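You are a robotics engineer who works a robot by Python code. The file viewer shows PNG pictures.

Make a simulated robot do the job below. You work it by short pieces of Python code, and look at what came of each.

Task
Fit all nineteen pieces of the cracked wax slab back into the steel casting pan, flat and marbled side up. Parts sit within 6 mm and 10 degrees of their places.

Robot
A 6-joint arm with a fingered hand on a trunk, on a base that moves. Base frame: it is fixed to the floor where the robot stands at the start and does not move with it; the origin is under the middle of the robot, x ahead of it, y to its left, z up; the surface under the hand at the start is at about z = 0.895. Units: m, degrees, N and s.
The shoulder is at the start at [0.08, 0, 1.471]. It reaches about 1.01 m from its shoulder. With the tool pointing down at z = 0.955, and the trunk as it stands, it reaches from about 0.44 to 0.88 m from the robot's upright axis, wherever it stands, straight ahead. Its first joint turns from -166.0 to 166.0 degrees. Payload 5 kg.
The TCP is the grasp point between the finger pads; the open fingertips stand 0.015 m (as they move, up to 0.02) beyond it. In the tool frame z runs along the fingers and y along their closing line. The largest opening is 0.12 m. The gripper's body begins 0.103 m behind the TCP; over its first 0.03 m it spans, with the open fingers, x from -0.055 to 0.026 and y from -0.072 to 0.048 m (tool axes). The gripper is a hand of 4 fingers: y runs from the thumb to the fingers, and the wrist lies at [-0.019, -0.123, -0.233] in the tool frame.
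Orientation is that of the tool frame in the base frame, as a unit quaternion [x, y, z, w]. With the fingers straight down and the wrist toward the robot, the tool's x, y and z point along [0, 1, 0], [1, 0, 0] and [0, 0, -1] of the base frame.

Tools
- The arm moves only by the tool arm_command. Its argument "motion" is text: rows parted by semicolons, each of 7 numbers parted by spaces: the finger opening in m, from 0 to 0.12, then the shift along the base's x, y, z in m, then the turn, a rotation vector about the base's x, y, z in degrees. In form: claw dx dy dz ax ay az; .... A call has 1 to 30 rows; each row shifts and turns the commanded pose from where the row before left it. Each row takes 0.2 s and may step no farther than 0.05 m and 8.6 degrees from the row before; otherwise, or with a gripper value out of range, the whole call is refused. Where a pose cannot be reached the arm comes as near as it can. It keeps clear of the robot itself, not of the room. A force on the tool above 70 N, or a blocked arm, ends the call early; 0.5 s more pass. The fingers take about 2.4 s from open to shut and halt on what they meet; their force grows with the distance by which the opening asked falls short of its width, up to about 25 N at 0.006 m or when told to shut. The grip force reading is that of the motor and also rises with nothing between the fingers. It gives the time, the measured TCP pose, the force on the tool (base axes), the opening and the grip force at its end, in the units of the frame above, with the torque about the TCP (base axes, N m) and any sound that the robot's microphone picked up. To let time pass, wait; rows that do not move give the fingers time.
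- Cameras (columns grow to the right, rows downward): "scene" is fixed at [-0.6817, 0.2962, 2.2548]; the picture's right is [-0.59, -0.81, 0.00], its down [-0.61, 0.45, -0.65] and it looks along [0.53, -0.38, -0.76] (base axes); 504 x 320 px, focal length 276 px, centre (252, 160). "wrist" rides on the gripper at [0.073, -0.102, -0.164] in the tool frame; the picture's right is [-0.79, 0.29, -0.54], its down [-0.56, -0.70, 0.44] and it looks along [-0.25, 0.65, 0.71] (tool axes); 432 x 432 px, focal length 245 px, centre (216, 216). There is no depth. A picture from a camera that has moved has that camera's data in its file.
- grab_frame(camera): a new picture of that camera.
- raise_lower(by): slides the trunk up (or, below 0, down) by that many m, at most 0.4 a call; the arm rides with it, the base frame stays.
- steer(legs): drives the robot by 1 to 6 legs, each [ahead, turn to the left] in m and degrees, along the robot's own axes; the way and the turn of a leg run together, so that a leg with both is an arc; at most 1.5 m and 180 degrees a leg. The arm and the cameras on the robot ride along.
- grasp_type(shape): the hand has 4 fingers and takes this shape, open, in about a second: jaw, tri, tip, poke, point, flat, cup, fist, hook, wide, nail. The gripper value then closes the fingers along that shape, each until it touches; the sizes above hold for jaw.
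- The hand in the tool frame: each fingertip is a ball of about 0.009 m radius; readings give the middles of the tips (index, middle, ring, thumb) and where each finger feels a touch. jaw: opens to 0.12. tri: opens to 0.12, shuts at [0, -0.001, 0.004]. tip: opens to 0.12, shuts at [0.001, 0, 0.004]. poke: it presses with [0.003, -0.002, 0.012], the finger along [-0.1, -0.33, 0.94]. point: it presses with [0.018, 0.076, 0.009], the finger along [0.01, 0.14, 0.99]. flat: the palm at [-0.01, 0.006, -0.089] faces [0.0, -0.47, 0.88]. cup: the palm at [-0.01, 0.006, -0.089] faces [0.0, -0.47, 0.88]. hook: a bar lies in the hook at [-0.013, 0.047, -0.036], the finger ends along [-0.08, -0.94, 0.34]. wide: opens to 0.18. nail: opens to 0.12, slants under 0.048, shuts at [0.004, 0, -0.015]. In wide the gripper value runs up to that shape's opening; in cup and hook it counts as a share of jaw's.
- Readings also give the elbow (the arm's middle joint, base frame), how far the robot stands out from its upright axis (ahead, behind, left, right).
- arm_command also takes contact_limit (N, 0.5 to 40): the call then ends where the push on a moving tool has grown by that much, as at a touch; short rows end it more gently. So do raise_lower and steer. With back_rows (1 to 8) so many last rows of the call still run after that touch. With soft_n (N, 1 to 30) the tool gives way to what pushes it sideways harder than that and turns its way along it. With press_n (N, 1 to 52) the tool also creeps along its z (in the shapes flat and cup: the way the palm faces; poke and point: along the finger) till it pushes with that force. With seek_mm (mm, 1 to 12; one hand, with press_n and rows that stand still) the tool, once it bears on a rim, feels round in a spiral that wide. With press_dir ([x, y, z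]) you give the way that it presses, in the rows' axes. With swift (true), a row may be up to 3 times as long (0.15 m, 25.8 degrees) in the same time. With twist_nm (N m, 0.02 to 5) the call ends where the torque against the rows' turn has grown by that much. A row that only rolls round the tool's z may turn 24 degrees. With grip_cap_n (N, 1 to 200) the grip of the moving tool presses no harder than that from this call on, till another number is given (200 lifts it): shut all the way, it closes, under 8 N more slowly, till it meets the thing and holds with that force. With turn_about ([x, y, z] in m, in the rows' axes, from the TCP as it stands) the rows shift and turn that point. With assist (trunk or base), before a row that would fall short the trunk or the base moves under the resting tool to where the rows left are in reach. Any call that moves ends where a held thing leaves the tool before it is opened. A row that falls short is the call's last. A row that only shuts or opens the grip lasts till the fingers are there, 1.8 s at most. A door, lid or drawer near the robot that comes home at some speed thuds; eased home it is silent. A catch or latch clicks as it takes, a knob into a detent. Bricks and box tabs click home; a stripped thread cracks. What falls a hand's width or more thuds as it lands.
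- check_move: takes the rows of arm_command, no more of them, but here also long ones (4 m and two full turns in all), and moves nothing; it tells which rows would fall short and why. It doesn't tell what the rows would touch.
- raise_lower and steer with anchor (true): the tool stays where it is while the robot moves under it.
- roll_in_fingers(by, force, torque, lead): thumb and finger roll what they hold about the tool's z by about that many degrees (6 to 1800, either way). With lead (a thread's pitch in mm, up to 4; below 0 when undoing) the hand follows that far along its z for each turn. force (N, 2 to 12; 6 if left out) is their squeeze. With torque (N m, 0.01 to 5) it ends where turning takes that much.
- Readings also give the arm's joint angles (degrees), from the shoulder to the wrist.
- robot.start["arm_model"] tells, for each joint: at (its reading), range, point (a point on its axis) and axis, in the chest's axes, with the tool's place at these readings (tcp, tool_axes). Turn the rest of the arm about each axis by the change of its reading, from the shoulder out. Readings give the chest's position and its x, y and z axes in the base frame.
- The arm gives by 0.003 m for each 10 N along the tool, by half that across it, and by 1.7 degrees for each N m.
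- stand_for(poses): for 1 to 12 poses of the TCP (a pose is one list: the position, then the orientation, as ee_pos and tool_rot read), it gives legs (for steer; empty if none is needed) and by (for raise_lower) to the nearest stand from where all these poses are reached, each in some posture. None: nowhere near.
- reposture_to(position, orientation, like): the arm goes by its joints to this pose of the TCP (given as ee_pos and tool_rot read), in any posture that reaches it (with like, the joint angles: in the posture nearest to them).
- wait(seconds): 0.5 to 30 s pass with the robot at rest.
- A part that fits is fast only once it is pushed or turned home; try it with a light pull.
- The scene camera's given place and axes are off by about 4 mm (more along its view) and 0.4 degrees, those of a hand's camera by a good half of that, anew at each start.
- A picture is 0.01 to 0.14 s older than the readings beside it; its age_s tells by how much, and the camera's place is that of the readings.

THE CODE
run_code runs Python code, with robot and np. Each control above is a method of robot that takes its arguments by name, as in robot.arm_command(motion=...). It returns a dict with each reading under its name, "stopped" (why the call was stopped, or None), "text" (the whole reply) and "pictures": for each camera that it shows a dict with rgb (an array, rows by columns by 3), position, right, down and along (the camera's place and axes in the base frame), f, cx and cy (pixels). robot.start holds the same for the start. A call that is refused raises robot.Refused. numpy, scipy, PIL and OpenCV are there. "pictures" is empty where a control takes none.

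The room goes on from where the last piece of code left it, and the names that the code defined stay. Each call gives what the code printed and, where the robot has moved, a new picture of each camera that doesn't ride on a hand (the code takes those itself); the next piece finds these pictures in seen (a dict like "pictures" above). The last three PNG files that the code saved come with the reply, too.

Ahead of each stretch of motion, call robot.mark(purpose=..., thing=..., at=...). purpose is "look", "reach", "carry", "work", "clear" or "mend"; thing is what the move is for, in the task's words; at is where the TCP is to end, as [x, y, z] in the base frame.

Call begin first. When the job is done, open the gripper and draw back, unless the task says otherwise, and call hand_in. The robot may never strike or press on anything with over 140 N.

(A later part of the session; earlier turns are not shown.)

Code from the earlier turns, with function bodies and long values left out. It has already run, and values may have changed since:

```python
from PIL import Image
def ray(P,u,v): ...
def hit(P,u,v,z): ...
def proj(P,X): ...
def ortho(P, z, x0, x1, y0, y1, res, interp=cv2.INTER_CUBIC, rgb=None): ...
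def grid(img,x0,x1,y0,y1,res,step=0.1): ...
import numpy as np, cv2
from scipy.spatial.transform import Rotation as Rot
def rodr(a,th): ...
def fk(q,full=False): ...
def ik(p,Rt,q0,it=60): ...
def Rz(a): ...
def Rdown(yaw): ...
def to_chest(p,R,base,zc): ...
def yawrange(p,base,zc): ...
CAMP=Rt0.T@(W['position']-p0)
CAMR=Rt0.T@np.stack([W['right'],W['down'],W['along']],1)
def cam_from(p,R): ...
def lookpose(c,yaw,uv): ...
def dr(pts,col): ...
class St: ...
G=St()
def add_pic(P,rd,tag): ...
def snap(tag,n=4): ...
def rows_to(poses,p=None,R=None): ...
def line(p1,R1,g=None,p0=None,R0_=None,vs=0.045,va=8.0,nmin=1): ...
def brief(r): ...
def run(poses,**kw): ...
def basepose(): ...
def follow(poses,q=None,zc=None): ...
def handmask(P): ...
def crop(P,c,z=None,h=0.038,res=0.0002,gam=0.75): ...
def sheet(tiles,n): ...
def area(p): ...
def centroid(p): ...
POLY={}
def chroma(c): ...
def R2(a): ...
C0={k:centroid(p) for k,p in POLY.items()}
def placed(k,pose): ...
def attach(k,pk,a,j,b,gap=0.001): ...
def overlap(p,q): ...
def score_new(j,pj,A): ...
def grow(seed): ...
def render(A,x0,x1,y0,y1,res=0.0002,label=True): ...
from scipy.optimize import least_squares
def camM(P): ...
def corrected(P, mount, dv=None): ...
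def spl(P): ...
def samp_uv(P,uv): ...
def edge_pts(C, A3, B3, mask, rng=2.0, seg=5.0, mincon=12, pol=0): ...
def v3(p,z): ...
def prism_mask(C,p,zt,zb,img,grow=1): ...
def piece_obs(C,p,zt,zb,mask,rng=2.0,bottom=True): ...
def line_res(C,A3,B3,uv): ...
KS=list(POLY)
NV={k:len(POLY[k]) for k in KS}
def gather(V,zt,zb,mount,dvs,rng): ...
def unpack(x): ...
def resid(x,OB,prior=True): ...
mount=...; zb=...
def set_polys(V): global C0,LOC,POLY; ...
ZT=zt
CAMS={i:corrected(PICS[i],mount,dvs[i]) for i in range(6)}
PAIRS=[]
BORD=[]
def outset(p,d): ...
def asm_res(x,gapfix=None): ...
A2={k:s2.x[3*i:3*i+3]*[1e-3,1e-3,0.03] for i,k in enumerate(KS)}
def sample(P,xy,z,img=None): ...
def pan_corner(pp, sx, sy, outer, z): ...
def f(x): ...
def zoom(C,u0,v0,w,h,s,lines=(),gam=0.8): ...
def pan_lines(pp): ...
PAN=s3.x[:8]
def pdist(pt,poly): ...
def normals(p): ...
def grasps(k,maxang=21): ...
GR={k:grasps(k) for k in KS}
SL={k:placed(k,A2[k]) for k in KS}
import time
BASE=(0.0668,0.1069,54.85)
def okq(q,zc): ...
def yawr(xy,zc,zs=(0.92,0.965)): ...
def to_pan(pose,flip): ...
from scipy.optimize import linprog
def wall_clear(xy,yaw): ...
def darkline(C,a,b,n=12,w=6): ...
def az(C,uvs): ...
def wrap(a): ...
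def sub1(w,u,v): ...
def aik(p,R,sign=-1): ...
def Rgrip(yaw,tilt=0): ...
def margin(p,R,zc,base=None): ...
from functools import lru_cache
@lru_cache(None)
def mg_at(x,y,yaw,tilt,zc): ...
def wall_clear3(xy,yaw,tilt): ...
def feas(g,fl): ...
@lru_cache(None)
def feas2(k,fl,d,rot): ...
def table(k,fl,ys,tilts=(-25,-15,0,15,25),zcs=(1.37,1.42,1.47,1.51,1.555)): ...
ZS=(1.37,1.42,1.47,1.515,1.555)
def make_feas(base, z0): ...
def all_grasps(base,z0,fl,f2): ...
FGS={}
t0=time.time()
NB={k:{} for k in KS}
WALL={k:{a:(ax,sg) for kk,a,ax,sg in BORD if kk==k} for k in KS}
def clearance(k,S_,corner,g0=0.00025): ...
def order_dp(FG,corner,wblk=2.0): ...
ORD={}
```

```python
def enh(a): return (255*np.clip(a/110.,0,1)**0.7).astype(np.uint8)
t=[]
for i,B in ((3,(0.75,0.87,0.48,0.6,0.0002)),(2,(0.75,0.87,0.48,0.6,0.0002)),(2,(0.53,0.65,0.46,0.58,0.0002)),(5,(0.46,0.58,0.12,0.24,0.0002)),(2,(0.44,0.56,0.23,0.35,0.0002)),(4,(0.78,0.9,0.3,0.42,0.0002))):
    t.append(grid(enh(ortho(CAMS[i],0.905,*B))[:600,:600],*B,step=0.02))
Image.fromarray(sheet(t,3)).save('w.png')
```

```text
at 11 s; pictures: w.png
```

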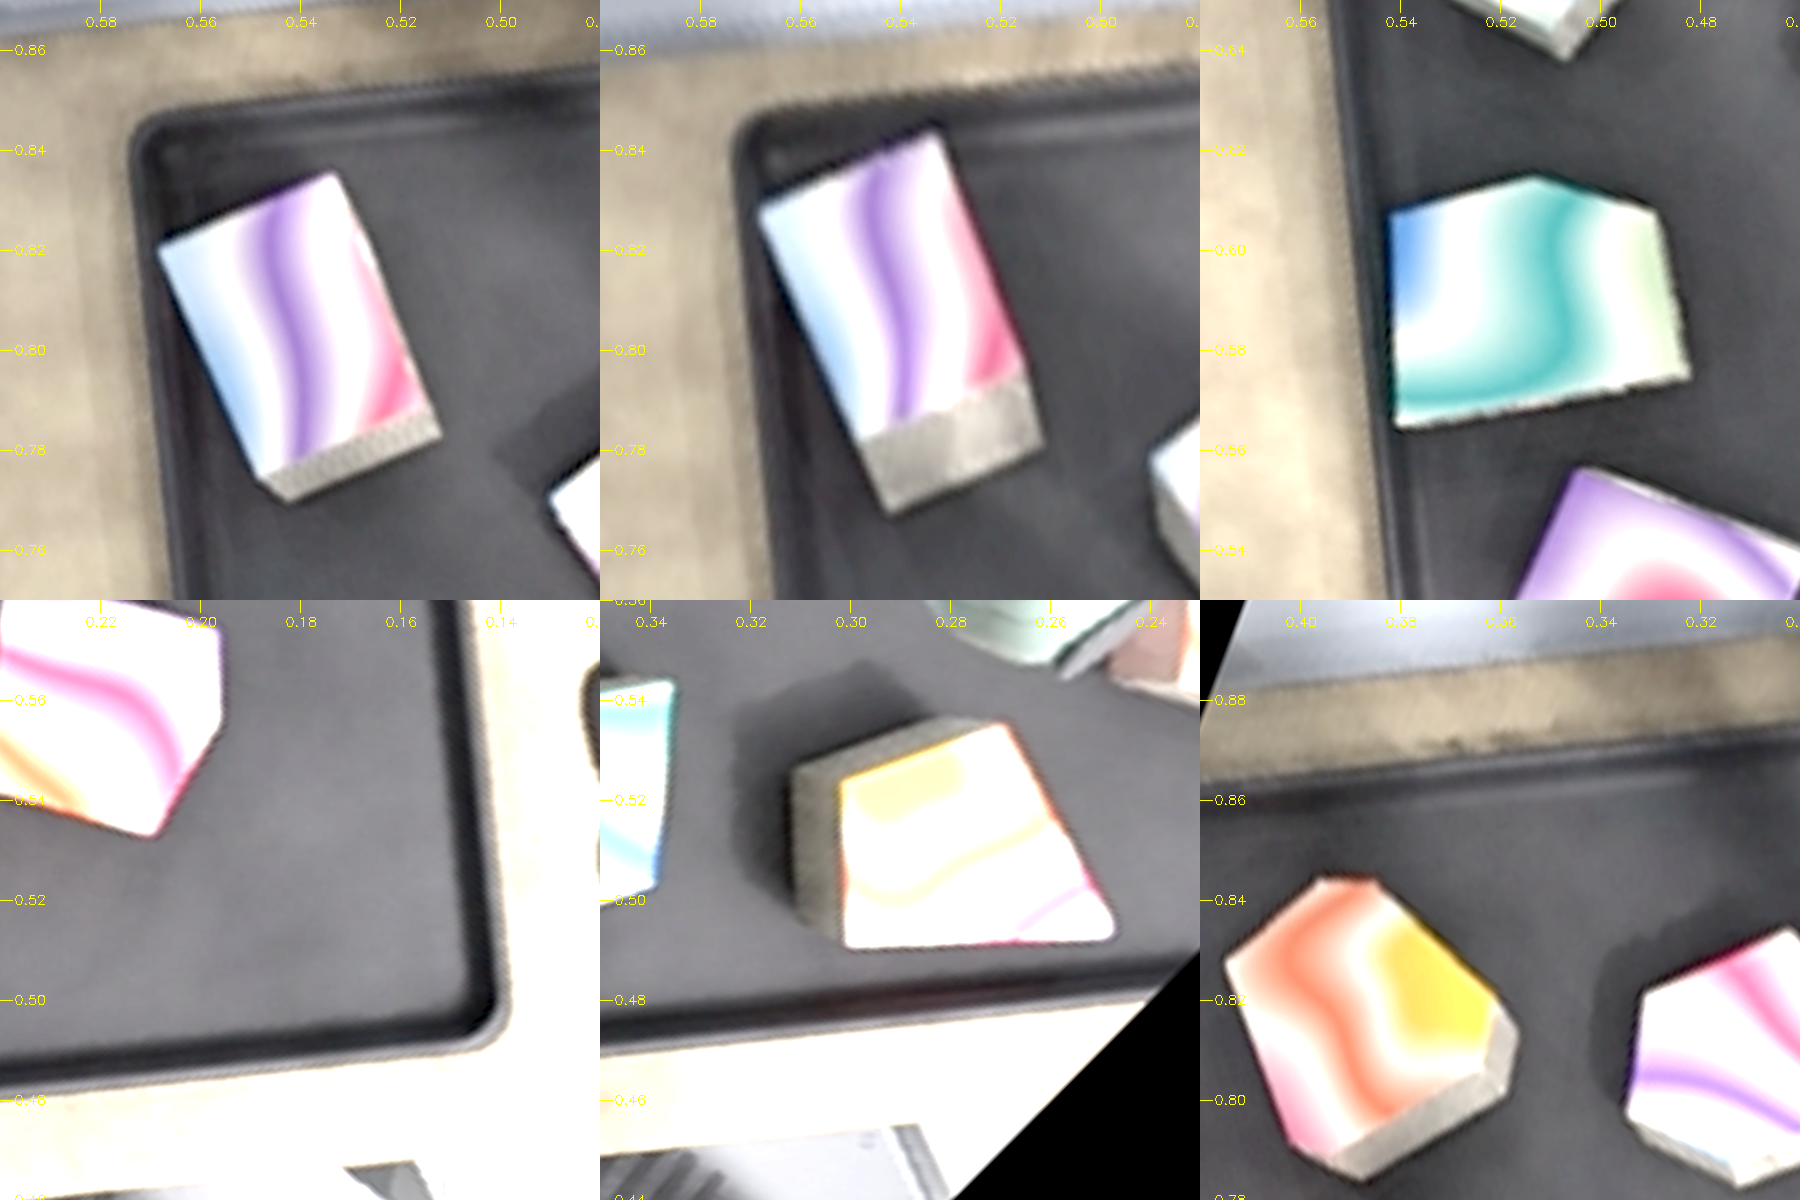

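```python
for k in KS:
    for g in GR[k]:
        d=(g['ca']-g['cb']); d/=np.linalg.norm(d)
        g['pb']=frozenset(j for j in KS if j!=k and np.linalg.norm(C0[j]-C0[k])<0.1 and min(pdist(C0[k]+c,POLY[j]) for c in (g['ca'],g['ca']+0.005*d,g['cb'],g['cb']-0.005*d))<0.0125)
def all_grasps(base,z0,fl,f2):
    FG={}
    for k in KS:
        best={}
        for g in GR[k]:
            if g['cost']>4.5: continue
            fe=f2(k,fl,int(round(g['dir']/3)*3))
            if fe is None: continue
            c=g['cost']+fe[0]; key=(g['blk'],g['pb'],g['rim'])
            if key not in best or c<best[key][0]: best[key]=(c,g,fe)
        FG[k]=sorted(best.values(),key=lambda x:x[0])
    return FG
def order_dp(FG,corner,wblk=2.0,done=()):
    n=19; N=1<<n; idx=np.arange(N); bit={k:i for i,k in enumerate(KS)}; cost=np.zeros((n,N),np.float32); info={}
    for k in KS:
        rel=sorted(set(NB[k].values())|set().union(*[g['blk']|g['pb'] for c,g,fe in FG[k]])); tab=np.zeros(1<<len(rel)); cc={}
        for m in range(1<<len(rel)):
            S_={j for i,j in enumerate(rel) if m>>i&1}; key=frozenset(S_&set(NB[k].values()))
            if key not in cc: cc[key]=clearance(k,key,corner)
            cl=cc[key]*1000
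            c,g,fe=min(((c+wblk*bool(g['blk']&S_)+30*(not g['pb']<=S_),g,fe) for c,g,fe in FG[k]),key=lambda x:x[0])
            tab[m]=c+8*max(0,1.5-cl)**2; info[k,frozenset(S_)]=(cl,g,fe,bool(g['blk']&S_))
        sub=sum(((idx>>bit[j])&1)<<i for i,j in enumerate(rel)); cost[bit[k]]=tab[sub]; info[k]=set(rel)
    s0=sum(1<<bit[k] for k in done)
    best=np.full(N,1e9,np.float32); best[s0]=0; arg=np.zeros(N,np.int8); pc=sum((idx>>i)&1 for i in range(n))
    for lv in range(len(done),n):
        s_=idx[pc==lv]
        for i in range(n):
            s1=s_[(s_>>i)&1==0]; c=best[s1]+cost[i,s1]; s2=s1|(1<<i); m=c<best[s2]-1e-5; best[s2[m]]=c[m]; arg[s2[m]]=i
    o=[]; s_=N-1
    while s_!=s0: o.append(KS[arg[s_]]); s_^=1<<int(arg[s_])
    o=list(done)+o[::-1]
    return best[-1],[(k,*info[k,frozenset(set(o[:i])&info[k])]) for i,k in enumerate(o)]
base10=(BASE[0],BASE[1],10); f2=make_feas(base10,1.515); FG=all_grasps(base10,1.515,1,f2)
for corner in ((1,1),(1,-1),(-1,1),(-1,-1)):
    c,o=order_dp(FG,corner); ORD[corner]=o
    print(corner,round(float(c),1),' '.join('%d(%.1f%s)'%(k,cl,'B' if b else '') for k,cl,g,fe,b in o))
for k,cl,g,fe,b in ORD[-1,-1]: print(k,'B' if b else '-',(g['a'],g['b']),'an%d off%.1f mg%.1f w%.1f'%(g['an'],g['off']*1e3,g['mg']*1e3,g['w']*1e3),[float(a) for a in fe[2:]],set(g['blk']),set(g['pb']),'R' if g['rim'] else '')
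```

```text
(1, 1) 62.5 5(3.1) 16(3.2) 7(2.1B) 11(2.1) 17(2.3) 12(0.7) 18(2.1B) 4(1.8B) 6(1.5B) 19(1.8B) 8(1.5) 14(1.4B) 2(1.7B) 3(0.9B) 9(1.0B) 10(1.5B) 15(1.5B) 13(1.5B) 1(1.3B)
(1, -1) 57.4 5(2.3) 16(2.5) 7(2.1B) 11(2.1) 17(2.3) 4(2.7) 6(1.5B) 19(1.8B) 18(2.7B) 1(1.5B) 13(1.6B) 3(1.1B) 15(1.5B) 12(1.1) 2(2.0B) 8(1.2B) 9(1.3B) 10(1.7B) 14(1.1B)
(-1, 1) 53.6 14(2.4) 10(1.8) 9(2.5B) 15(2.1) 8(1.6) 2(2.4B) 3(2.2B) 13(1.4) 19(2.7B) 12(1.5) 18(1.8B) 1(1.3) 16(1.2B) 4(2.0B) 17(1.2B) 6(1.8B) 11(1.3B) 7(2.6B) 5(1.1B)
(-1, -1) 50.8 1(2.4) 16(2.3) 13(2.4) 19(2.4B) 15(2.2) 10(2.1) 3(2.1B) 9(1.5B) 14(1.2) 2(2.5B) 8(1.4B) 18(2.9) 4(2.0B) 6(1.8B) 5(1.5) 7(1.1B) 11(1.2B) 17(1.2B) 12(1.1B)
1 - (0, 2) an0 off0.1 mg16.6 w47.4 [24.0, 9.0, 1.515, 1.515, 0.0] {16} set() R
16 - (0, 2) an4 off0.1 mg22.5 w33.1 [-24.0, 95.0, 1.515, 1.555, 0.0] {19} set() R
13 - (0, 2) an2 off0.0 mg13.0 w48.7 [132.0, 7.0, 1.555, 1.515, 0.0] {19} set() R
19 B (0, 2) an9 off0.1 mg12.5 w37.2 [12.0, -75.0, 1.515, 1.515, 0.0] {16, 3} set() 
15 - (0, 3) an0 off0.4 mg16.1 w40.6 [-15.0, 9.0, 1.515, 1.515, 0.0] {3} set() R
10 - (0, 2) an4 off0.1 mg18.0 w18.6 [3.0, 4.0, 1.515, 1.515, 0.0] {9} set() R
3 B (3, 6) an13 off0.3 mg13.5 w40.5 [-57.0, 100.0, 1.42, 1.515, 0.0] {2, 19} set() 
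9 B (0, 2) an9 off0.2 mg8.7 w45.8 [-39.0, 93.0, 1.515, 1.47, -10.0] {3, 14, 15} set() 
14 - (1, 4) an4 off0.3 mg14.5 w51.8 [-84.0, 4.0, 1.515, 1.515, 0.0] {8} set() R
2 B (0, 3) an2 off0.4 mg14.5 w40.5 [36.0, -89.0, 1.515, 1.515, 0.0] {8, 3} set() 
8 B (0, 2) an7 off0.3 mg12.5 w47.6 [-84.0, 6.0, 1.515, 1.515, 0.0] {12, 14} set() 
18 - (1, 3) an4 off0.4 mg11.8 w39.1 [15.0, -93.0, 1.515, 1.515, 0.0] {4, 12} set() 
4 B (1, 4) an1 off0.5 mg11.5 w36.3 [24.0, 93.0, 1.515, 1.555, 0.0] {18, 6} set() 
6 B (0, 3) an2 off0.0 mg10.3 w34.0 [39.0, 30.0, 1.515, 1.515, 0.0] {19, 11} set() 
5 - (0, 2) an9 off0.3 mg23.5 w26.0 [48.0, -88.0, 1.515, 1.515, 0.0] {7} set() R
7 B (1, 3) an2 off0.1 mg9.0 w32.3 [-51.0, -94.0, 1.515, 1.515, 0.0] {11, 5} set() 
11 B (1, 3) an5 off0.6 mg7.8 w41.1 [24.0, -88.0, 1.515, 1.515, 0.0] {17, 7} {8} 
17 B (2, 4) an18 off5.0 mg6.5 w27.6 [-60.0, 28.0, 1.515, 1.515, 10.0] {4} {16} R
12 B (2, 4) an2 off0.5 mg13.6 w48.5 [57.0, 12.0, 1.515, 1.515, 0.0] {8} set() R
at 11 s; pictures: none, as the robot has not moved
```

```python
PLAN={k:dict(g=g,sw=fe[1],yaw=fe[2],yaw2=fe[3],z1=fe[4],z2=fe[5],tilt=fe[6],blocked=b) for k,cl,g,fe,b in ORD[-1,-1]}
ORDER=[o[0] for o in ORD[-1,-1]]
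def grasp_pose(k,depth=0.0035):
    pl=PLAN[k]; g=pl['g']; yaw=pl['yaw']+wrap(g['dir']+180*pl['sw']-pl['yaw'])
    R=Rgrip(yaw,pl['tilt']); mid=C0[k]+(g['ca']+g['cb'])/2
    return v3(mid,ZT-depth)-R@TIPMID,R
TIPMID=np.array([0.002,0,0.004])
p,R=grasp_pose(1); ph=p+[0,0,0.03]
robot.mark(purpose='reach',thing='wax piece 1 (blue-purple corner)',at=p.round(3).tolist())
r=robot.grasp_type(shape='tip'); G.last=r; print(r['text'])
poses=line(ph,R,g=0.062,vs=0.04)
poses=[(pp+np.array([0,0,0.02*np.sin(np.pi*(i+1)/len(poses))]),RR,g) for i,(pp,RR,g) in enumerate(poses)]
print(follow(poses)[1],min(wall_clear3(pp[:2],24,0) for pp,_,_ in poses)); print(robot.check_move(motion='; '.join(rows_to(poses)[0]))['text'])
r=run(poses); print(r['text'])
P=snap('hover1',4)
Image.fromarray(P['rgb']).resize((1296,1296),Image.LANCZOS).save('w.png')
```

```text
time_s: 11.8
ee_pos: [0.6081, 0.1897, 1.0071]
tool_rot: [0.627, 0.75, -0.189, -0.093]
force: [0.5, 1.1, -0.3]
torque: [-0.01, 0.01, 0.0]
gripper_width: 0.1128
grip_force: 0.0
shape: tip
fingertips: [[0.0004, 0.0675, 0.0026], [-0.0119, -0.0035, -0.0526], [-0.0329, -0.0087, -0.0591], [0.0002, -0.0701, 0.0016]]
joint angles: [52.5, 20.4, 0.0, 105.6, -3.6, -111.9, -11.3]
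elbow: [0.2921, 0.1793, 1.1026]
trunk travel left (down, up): [-0.75, 0.09]
robot x, y, heading: [0.0681, 0.1067, 55.1]
stands out: [0.463, 0.296, 0.338, 0.484]
chest position: [0.0666, 0.1066, 1.4721]
chest axes: [[0.576, 0.8175, 0.0001], [-0.8175, 0.576, -0.0001], [-0.0001, -0.0001, 1.0]]
0.00011063838958941961 0.016619594433849427
every row is in reach
fingertips at the last pose, as now bent (base frame): [[0.862, 0.562, 0.947], [0.8, 0.523, 1.004], [0.804, 0.501, 1.012], [0.735, 0.507, 0.948]]
t=14.5 pos=[0.7997, 0.5346, 0.9508] err=[-0.5 -0.6  0.9] rerr=[-0.3  0.3 -0.2] F=[-0.4, 1.3, -0.3] w=0.0615 gf=0.1 stop=None
time_s: 14.5
ee_pos: [0.7997, 0.5346, 0.9508]
tool_rot: [0.55, 0.835, -0.004, -0.001]
force: [-0.4, 1.3, -0.3]
torque: [0.0, 0.0, -0.03]
gripper_width: 0.0615
grip_force: 0.1
shape: tip
fingertips: [[-0.0002, 0.04, 0.0048], [-0.0118, -0.0037, -0.0556], [-0.0336, -0.0079, -0.0654], [0.0001, -0.0412, 0.0039]]
joint angles: [27.9, 44.2, 0.0, 48.8, -2.6, -56.5, 4.3]
elbow: [0.3896, 0.3144, 1.2027]
joints allow a turn about the tool's z of: [50.0, -40.0]
trunk travel left (down, up): [-0.75, 0.09]
robot x, y, heading: [0.0681, 0.1067, 55.1]
stands out: [0.835, 0.296, 0.338, 0.422]
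chest position: [0.067, 0.1075, 1.4708]
chest axes: [[0.5761, 0.8174, -0.0006], [-0.8174, 0.5761, 0.0001], [0.0004, 0.0005, 1.0]]
at 14 s; pictures: scene, w.png
```

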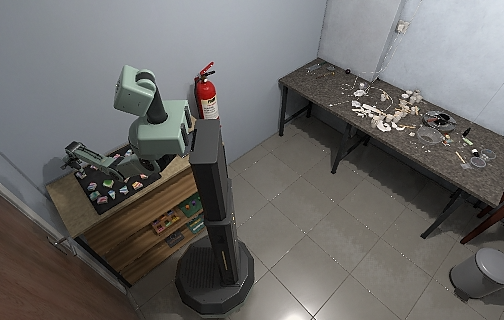

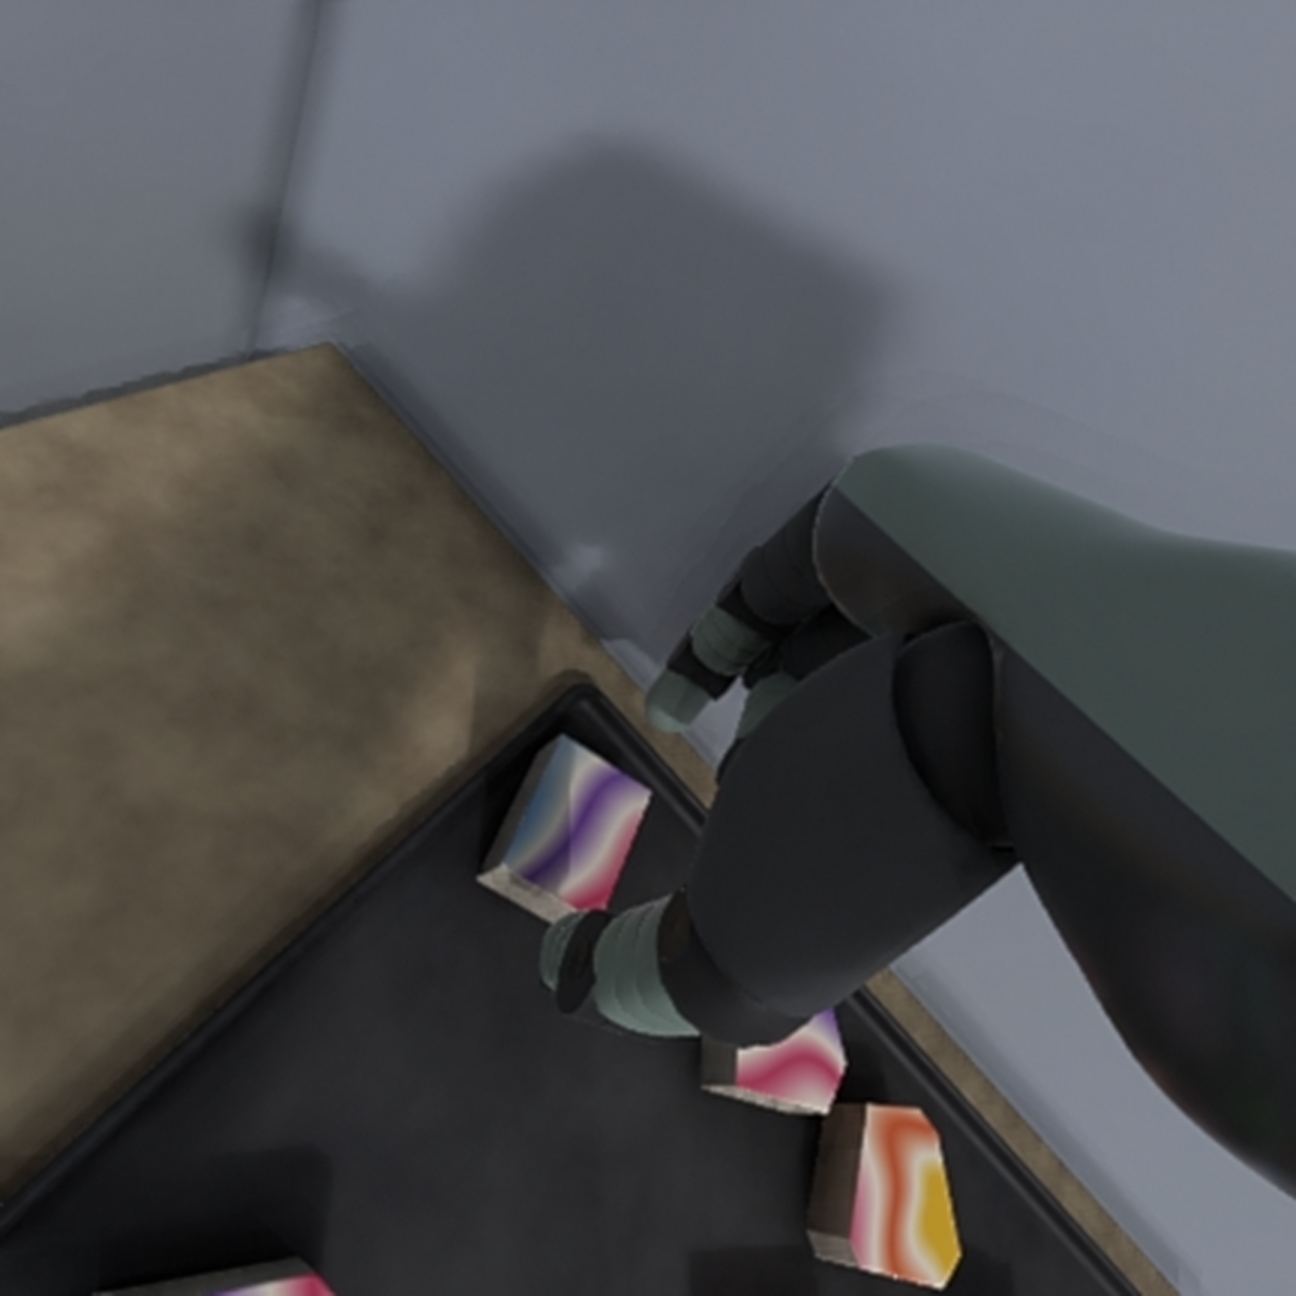

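```python
TIPMID=np.array([0.0,-0.0005,0.0044])
MOUNT=mount.copy()
lib4=r'''
def tool_cam(mount=None):
    mount=MOUNT if mount is None else mount
    M=Rot.from_rotvec(mount[3:6]*1e-3).as_matrix()@CAMR
    return dict(position=CAMP+mount[:3]*1e-3,right=M[:,0],down=M[:,1],along=M[:,2],f=245.,cx=216.,cy=216.)
def tipmask(P,grow=2):
    P=P.get('src',P); C=tool_cam(); m=np.full((432,432),255,np.uint8); tips=P['tips']
    def ball(c,r_):
        uv=proj(C,c); rr=245*r_/((c-C['position'])@C['along']); th=np.linspace(0,6.28,16)
        return uv+rr*np.c_[np.cos(th),np.sin(th)]
    def fill(pts): cv2.fillConvexPoly(m,cv2.convexHull(np.round(pts).astype(np.int32)),0)
    cv2.fillPoly(m,[np.array([(432,180),(385,174),(312,145),(284,150),(272,160),(262,215),(240,250),(228,296),(222,320),(236,348),(266,347),(338,290),(385,380),(432,405)])],0)
    th=tips[3]; sh=(0.0412+th[1])
    j1=np.array([222,322])+sh*np.array([420,-420])
    fill(np.vstack([ball(th,0.0108),j1+np.array([(-24,-2),(-20,14),(-2,24),(14,22),(8,-26),(-14,-18)])]))
    fill(np.vstack([j1+np.array([(-4,-22),(-4,22)]),[(240,255),(262,340)]]))
    fill(np.vstack([ball(tips[0],0.0105),[(238,196),(246,180),(275,160),(285,200),(250,228)]]))
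    fill(np.array([(245,225),(238,255),(260,250),(290,200)]))
    return cv2.erode(m,np.ones((2*grow+1,2*grow+1),np.uint8))
def loc_tray(P,ks,verbose=True):
    dv=np.zeros(6); m0=tipmask(P)
    for rng in (3.5,2,1.5):
        C=corrected(P,MOUNT,dv); rows=[]
        for k in ks:
            uv=proj(C,v3(C0[k],ZT))
            if (v3(C0[k],ZT)-C['position'])@C['along']<0.05 or uv.min()<-40 or uv.max()>470: continue
            m=m0.copy(); dk=np.linalg.norm(C0[k]-C['position'][:2])
            for j in ks:
                if j!=k and np.linalg.norm(C0[j]-C0[k])<0.1: prism_mask(C,POLY[j],ZT,zb,m)
            p=POLY[k]
            for a,lev,vis,u,v,g in piece_obs(C,p,ZT,zb,m,rng):
                z=zb if lev else ZT; rows.append((*p[a],z,*p[(a+1)%len(p)],z,u,v,vis,k))
        o=np.array(rows)
        def f(x):
            r_=line_res(corrected(P,MOUNT,x),o[:,0:3],o[:,3:6],o[:,6:8])
            return np.r_[(r_-0.15*(o[:,8]==0))/np.where(o[:,8]>0,0.4,0.2),x[:3]/1.0,x[3:]/2.0]
        s_=least_squares(f,dv,loss='soft_l1'); dv=s_.x
    if verbose: print('loc n=%d med=%.2f dv=%s'%(len(o),np.median(np.abs(s_.fun[:-6])),dv.round(2)),'pieces',sorted(set(o[:,9].astype(int).tolist())))
    C=corrected(P,MOUNT,dv); C['obs']=o; P['dv']=dv
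    return C
def prism_lines(p,z1,z0=None,col=(255,255,0)):
    L=[(np.c_[p,np.full(len(p),z1)],col)]
    if z0 is not None: L.append((np.c_[p,np.full(len(p),z0)],(0,160,255)))
    return L
def ball_lines(C,r_=0.009):
    P=C['src']; out=[]
    for t in P['tips'][[0,3]]:
        c=C['ee']+C['Rt']@t; d=c-C['position']; d/=np.linalg.norm(d); a=np.cross(d,[0,0,1]); a/=np.linalg.norm(a); b=np.cross(d,a); th=np.linspace(0,6.28,30)[:,None]
        out.append((c+r_*(a*np.cos(th)+b*np.sin(th)),(255,80,80)))
    return out
'''
exec(lib4)
ONTRAY=list(KS)
C=loc_tray(P,ONTRAY); print(C['ee'],G.p,Rot.from_matrix(C['Rt']@G.R.T).as_rotvec(degrees=True).round(2))
Cm=dict(C); Cm['rgb']=(C['rgb']*(0.7+0.3*(tipmask(P)[...,None]>0))).astype(np.uint8)
Image.fromarray(zoom(Cm,140,200,200,232,6,sum([prism_lines(POLY[k],ZT,zb) for k in (1,2,3,6)],[])+ball_lines(C),gam=0.6)).save('w.png')
```

```text
loc n=71 med=0.31 dv=[-0.72 -0.62  1.15 -0.93 -0.03  1.66] pieces [1, 3, 9]
[0.79904316 0.53367069 0.9514057 ] [0.80024 0.53524 0.9499 ] [-0.24  0.34  0.12]
at 14 s; pictures: w.png
```

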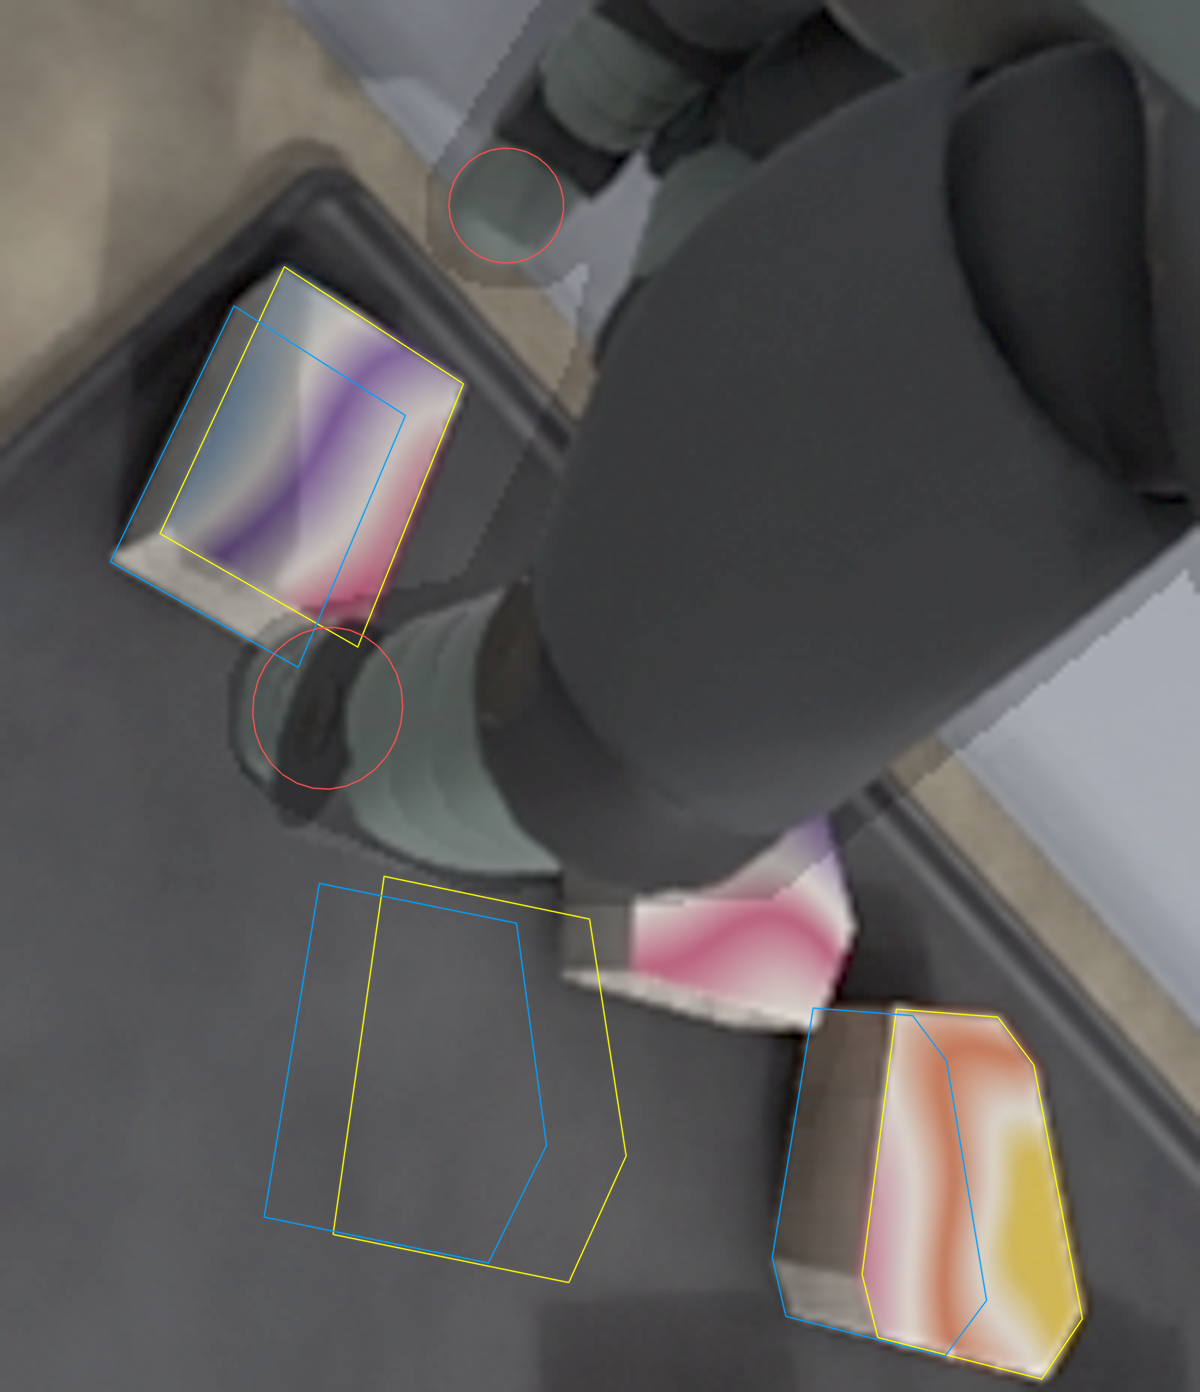

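```python
B=(0.44,0.88,0.14,0.6,0.0006)
def draw_polys(img,B,polys,col=(255,255,0)):
    img=img.copy()
    for k,p in polys.items():
        q=np.c_[(B[3]-p[:,1])/B[4],(B[1]-p[:,0])/B[4]]
        cv2.polylines(img,[np.round(q*16).astype(np.int32)],True,col,1,cv2.LINE_AA,4); cv2.putText(img,str(k),tuple(q.mean(0).astype(int)-[8,-5]),0,0.5,col,1)
    return img
S2=seen['scene']
a=draw_polys(grid(ortho(C,ZT,*B),*B,step=0.05),B,POLY); b=draw_polys(ortho(S2,ZT,*B),B,POLY)
Image.fromarray(np.hstack([a,b])).save('w.png')
qs,e=follow(poses,q=np.array([52.5,20.4,0,105.6,-3.6,-111.9,-11.3]))
for pp,RR,g in poses: print(pp.round(3),(pp+np.array([[0,0.05,0.004],[0,-0.05,0.004]])@RR.T).round(3).tolist())
```

```text
[0.628 0.224 1.007] [[0.673, 0.232, 0.986], [0.581, 0.215, 1.022]]
[0.648 0.259 1.007] [[0.693, 0.268, 0.987], [0.6, 0.249, 1.02]]
[0.667 0.294 1.006] [[0.712, 0.304, 0.988], [0.619, 0.282, 1.017]]
[0.686 0.328 1.003] [[0.732, 0.34, 0.987], [0.638, 0.315, 1.012]]
[0.705 0.363 0.998] [[0.751, 0.376, 0.984], [0.657, 0.348, 1.005]]
[0.724 0.397 0.992] [[0.77, 0.412, 0.979], [0.676, 0.382, 0.996]]
[0.743 0.432 0.983] [[0.789, 0.448, 0.973], [0.696, 0.415, 0.986]]
[0.762 0.466 0.973] [[0.808, 0.484, 0.965], [0.715, 0.448, 0.973]]
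[0.781 0.501 0.962] [[0.827, 0.519, 0.956], [0.735, 0.482, 0.96]]
[0.8   0.535 0.95 ] [[0.846, 0.555, 0.946], [0.754, 0.515, 0.946]]
at 14 s; pictures: w.png
```

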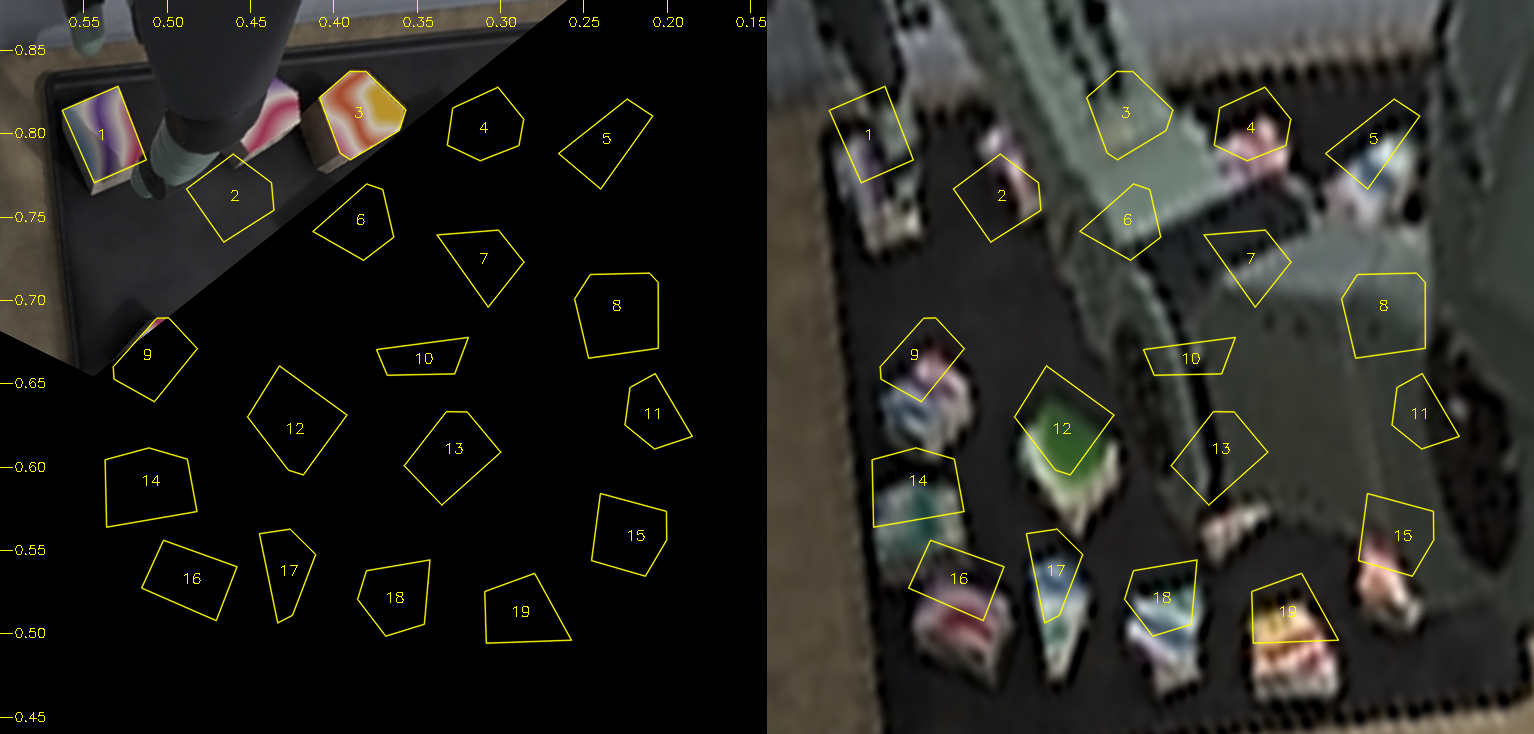

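```python
G.E=C['ee']-G.p
p,R=grasp_pose(1)
r=run(line(p-G.E,R,vs=0.011))
P=snap('down1',3); C=loc_tray(P,[k for k in ONTRAY if k!=2]); print('actual-target mm',((C['ee']-p)*1e3).round(2),'E',((C['ee']-G.p)*1e3).round(2))
Cdown=C
Image.fromarray(zoom(C,140,200,200,232,6,sum([prism_lines(POLY[k],ZT,zb) for k in (1,3,6)],[])+ball_lines(C),gam=0.6)).save('w.png')
```

```text
t=16.3 pos=[0.7998, 0.5385, 0.9197] err=[-1.3 -0.4  0.9] rerr=[-0.1 -0.1  0. ] F=[-0.7, -0.2, 0.1] w=0.0615 gf=0.1 stop=None
loc n=36 med=0.32 dv=[-0.65  0.24  0.83  1.    0.24  1.66] pieces [1, 3]
actual-target mm [ 0.46  0.38 -1.3 ] E [-0.74 -1.2   0.2 ]
at 16 s; pictures: scene, w.png
```

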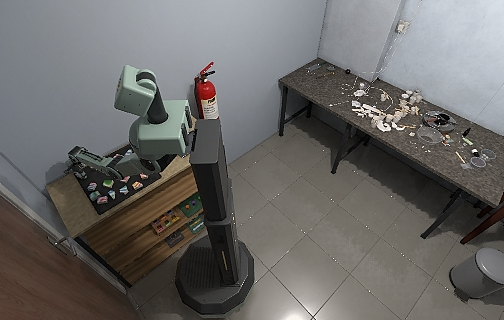

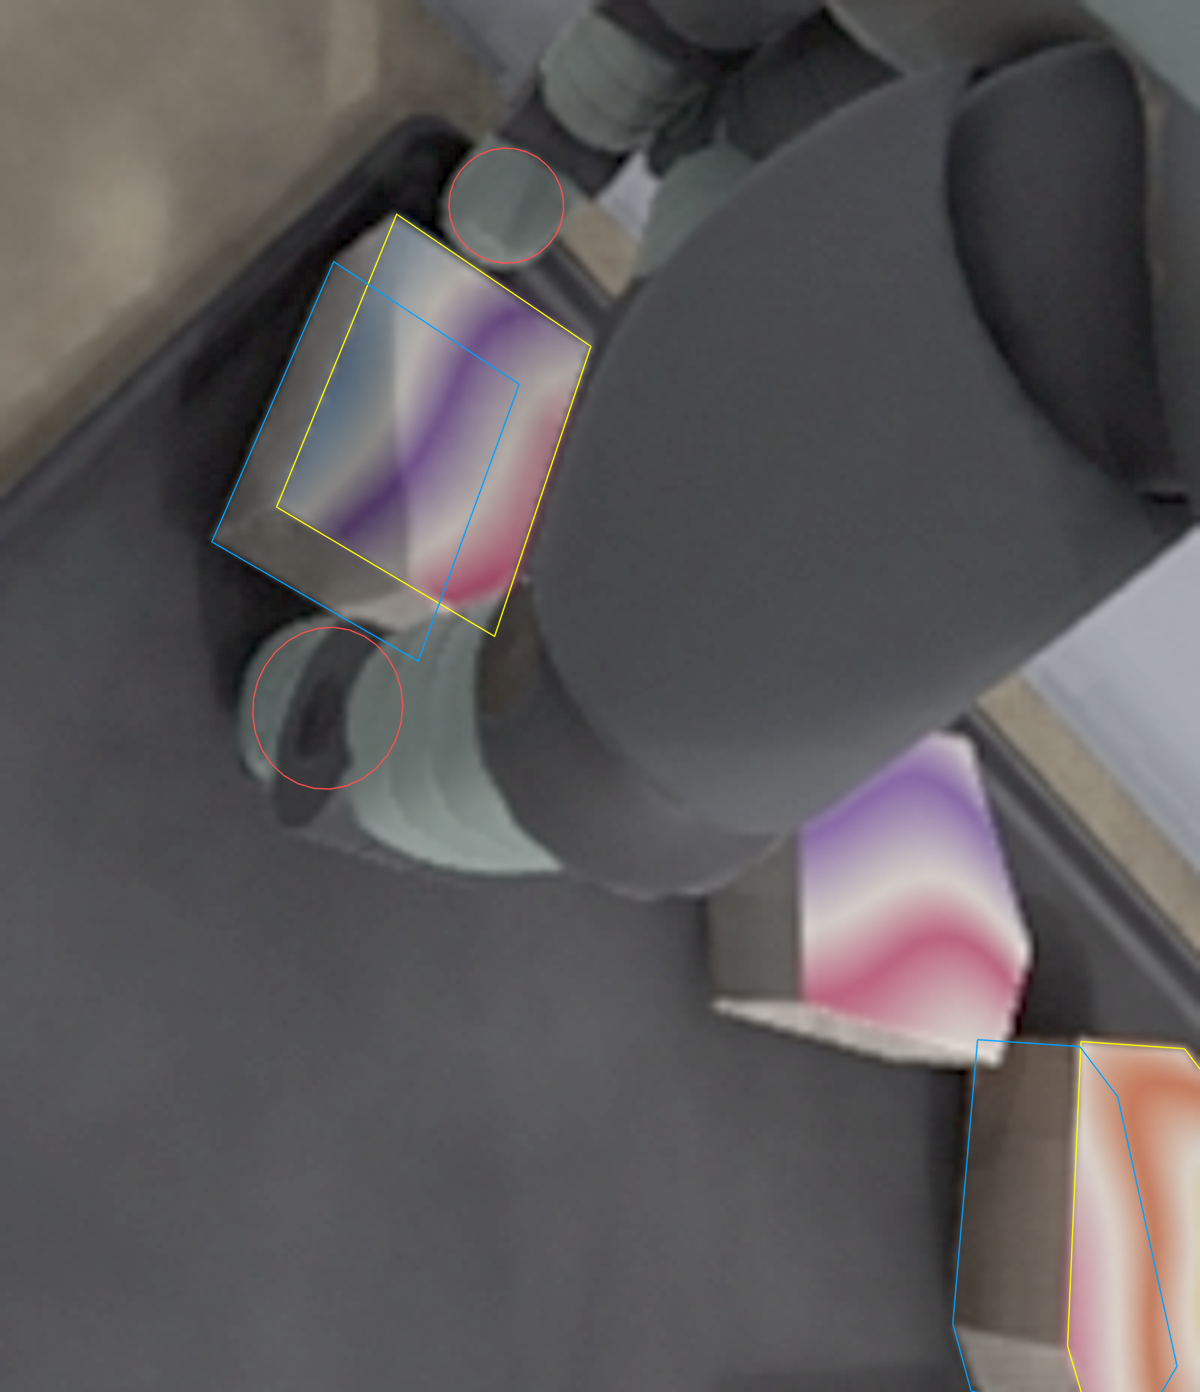

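```python
r=run([(G.p,G.R,0.0)],grip_cap_n=6); print(r['text'])
P=snap('grip1',3); C=loc_tray(P,[k for k in ONTRAY if k!=2]); print('E',((C['ee']-G.p)*1e3).round(2))
Cgrip=C
Image.fromarray(zoom(C,140,200,200,232,6,sum([prism_lines(POLY[k],ZT,zb) for k in (1,3,6)],[])+ball_lines(C),gam=0.6)).save('w.png')
```

```text
t=18.0 pos=[0.8, 0.5387, 0.92] err=[-1.1 -0.2  1.2] rerr=[ 0.  -0.2  0. ] F=[0.8, 1.2, -0.6] w=0.0417 gf=5.8 stop=None
time_s: 18.0
ee_pos: [0.8, 0.5387, 0.92]
tool_rot: [0.549, 0.836, 0.001, 0.001]
force: [0.8, 1.2, -0.6]
mean force: [-0.05, -0.05, 0.16]
torque: [-0.02, -0.02, 0.0]
gripper_width: 0.0417
grip_force: 5.8
shape: tip
fingertips: [[-0.0002, 0.0288, 0.0052], [-0.0115, -0.0036, -0.0629], [-0.033, -0.008, -0.0721], [-0.0005, -0.0317, 0.0043]]
touch: [[-0.0003, 0.0228, 0.0044], -, -, [-0.0001, -0.0238, 0.0037]]
joint angles: [27.6, 45.7, 0.0, 40.3, -3.2, -49.0, 5.1]
elbow: [0.3954, 0.3174, 1.2139]
joints allow a turn about the tool's z of: [30.0, -30.0]
trunk travel left (down, up): [-0.75, 0.09]
robot x, y, heading: [0.0681, 0.1067, 55.1]
stands out: [0.833, 0.296, 0.338, 0.42]
chest position: [0.0665, 0.1071, 1.4713]
chest axes: [[0.5759, 0.8175, -0.0001], [-0.8175, 0.5759, 0.0001], [0.0001, 0.0, 1.0]]
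loc n=30 med=0.31 dv=[-0.59  0.68  0.72  0.12  0.83  1.4 ] pieces [1, 3]
E [-0.51 -0.57  0.4 ]
at 18 s; pictures: scene, w.png
```

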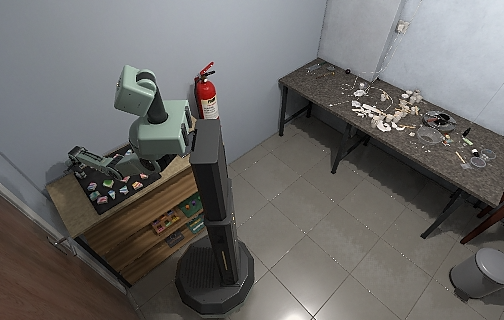

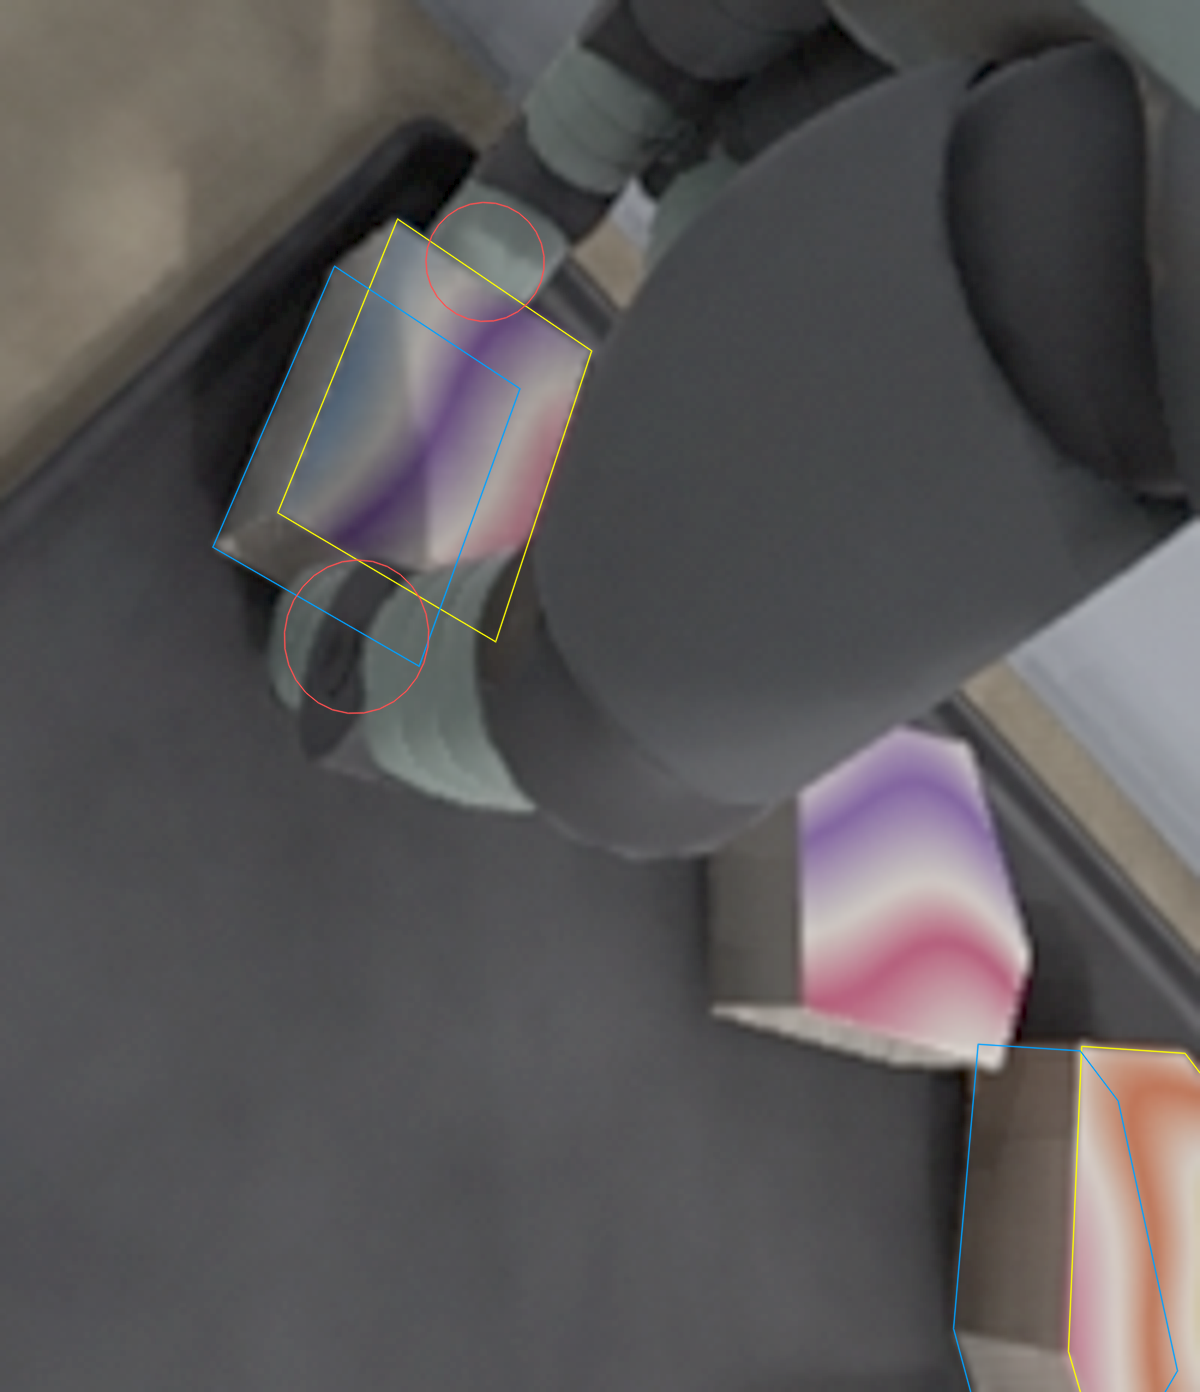

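```python
class Held: pass
H=Held(); H.k=1; H.t=Cgrip['Rt'].T@(v3(C0[1],ZT)-Cgrip['ee']); H.R=Cgrip['Rt'].T
print(H.t)
def tool_for(pose,ztop):
    Rp=Rz(np.degrees(pose[2])); R=Rp@H.R.T
    return v3(pose[:2],ztop)-R@H.t,R
ONTRAY.remove(1)
tgt=to_pan(A2[1],1); pt,Rt_=tool_for(tgt,0.923+0.065); print(tgt,pt,np.degrees(np.arctan2(Rt_[1,1],Rt_[0,1])))
bx=np.array([BASE[0],BASE[1],0]); ppre=bx+Rz(45)@(pt-bx); Rpre=Rz(45)@Rt_; print(ppre)
up=[(G.p+[0,0,dz],G.R,0.0) for dz in (0.006,0.018,0.036)]
poses=up+line(ppre,Rpre,g=0.0,p0=up[-1][0],vs=0.035,va=7)
print(follow(poses)[1],robot.check_move(motion='; '.join(rows_to(poses)[0]))['text'])
robot.mark(purpose='carry',thing='wax piece 1 (blue-purple corner)',at=(pt-[0,0,0.065]).round(3).tolist())
r=run(poses); print(r['text'].split('touch')[1].split('\n')[0])
P=snap('lift1',3)
Image.fromarray(P['rgb']).resize((1296,1296),Image.LANCZOS).save('w.png')
```

```text
[-0.00051601 -0.00127374 -0.00019926]
[ 0.68533326 -0.03457302 -0.2605594 ] [ 0.68651636 -0.03387308  0.9878031 ] 8.582650270966223
[0.60454724 0.44556404 0.9878031 ]
0.00014347459945851664 every row is in reach
fingertips at the last pose, as now bent (base frame): [[0.621, 0.469, 0.983], [0.61, 0.435, 1.051], [0.625, 0.42, 1.06], [0.584, 0.42, 0.984]]
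t=20.7 pos=[0.6031, 0.4457, 0.9874] err=[-1.5  0.1 -0.4] rerr=[-0.  -0.   0.2] F=[-0.9, 0.0, -0.6] w=0.0413 gf=5.9 stop=None
: [[0.0004, 0.0232, 0.005], -, -, [-0.0002, -0.0232, 0.0038]]
at 21 s; pictures: scene, w.png
```

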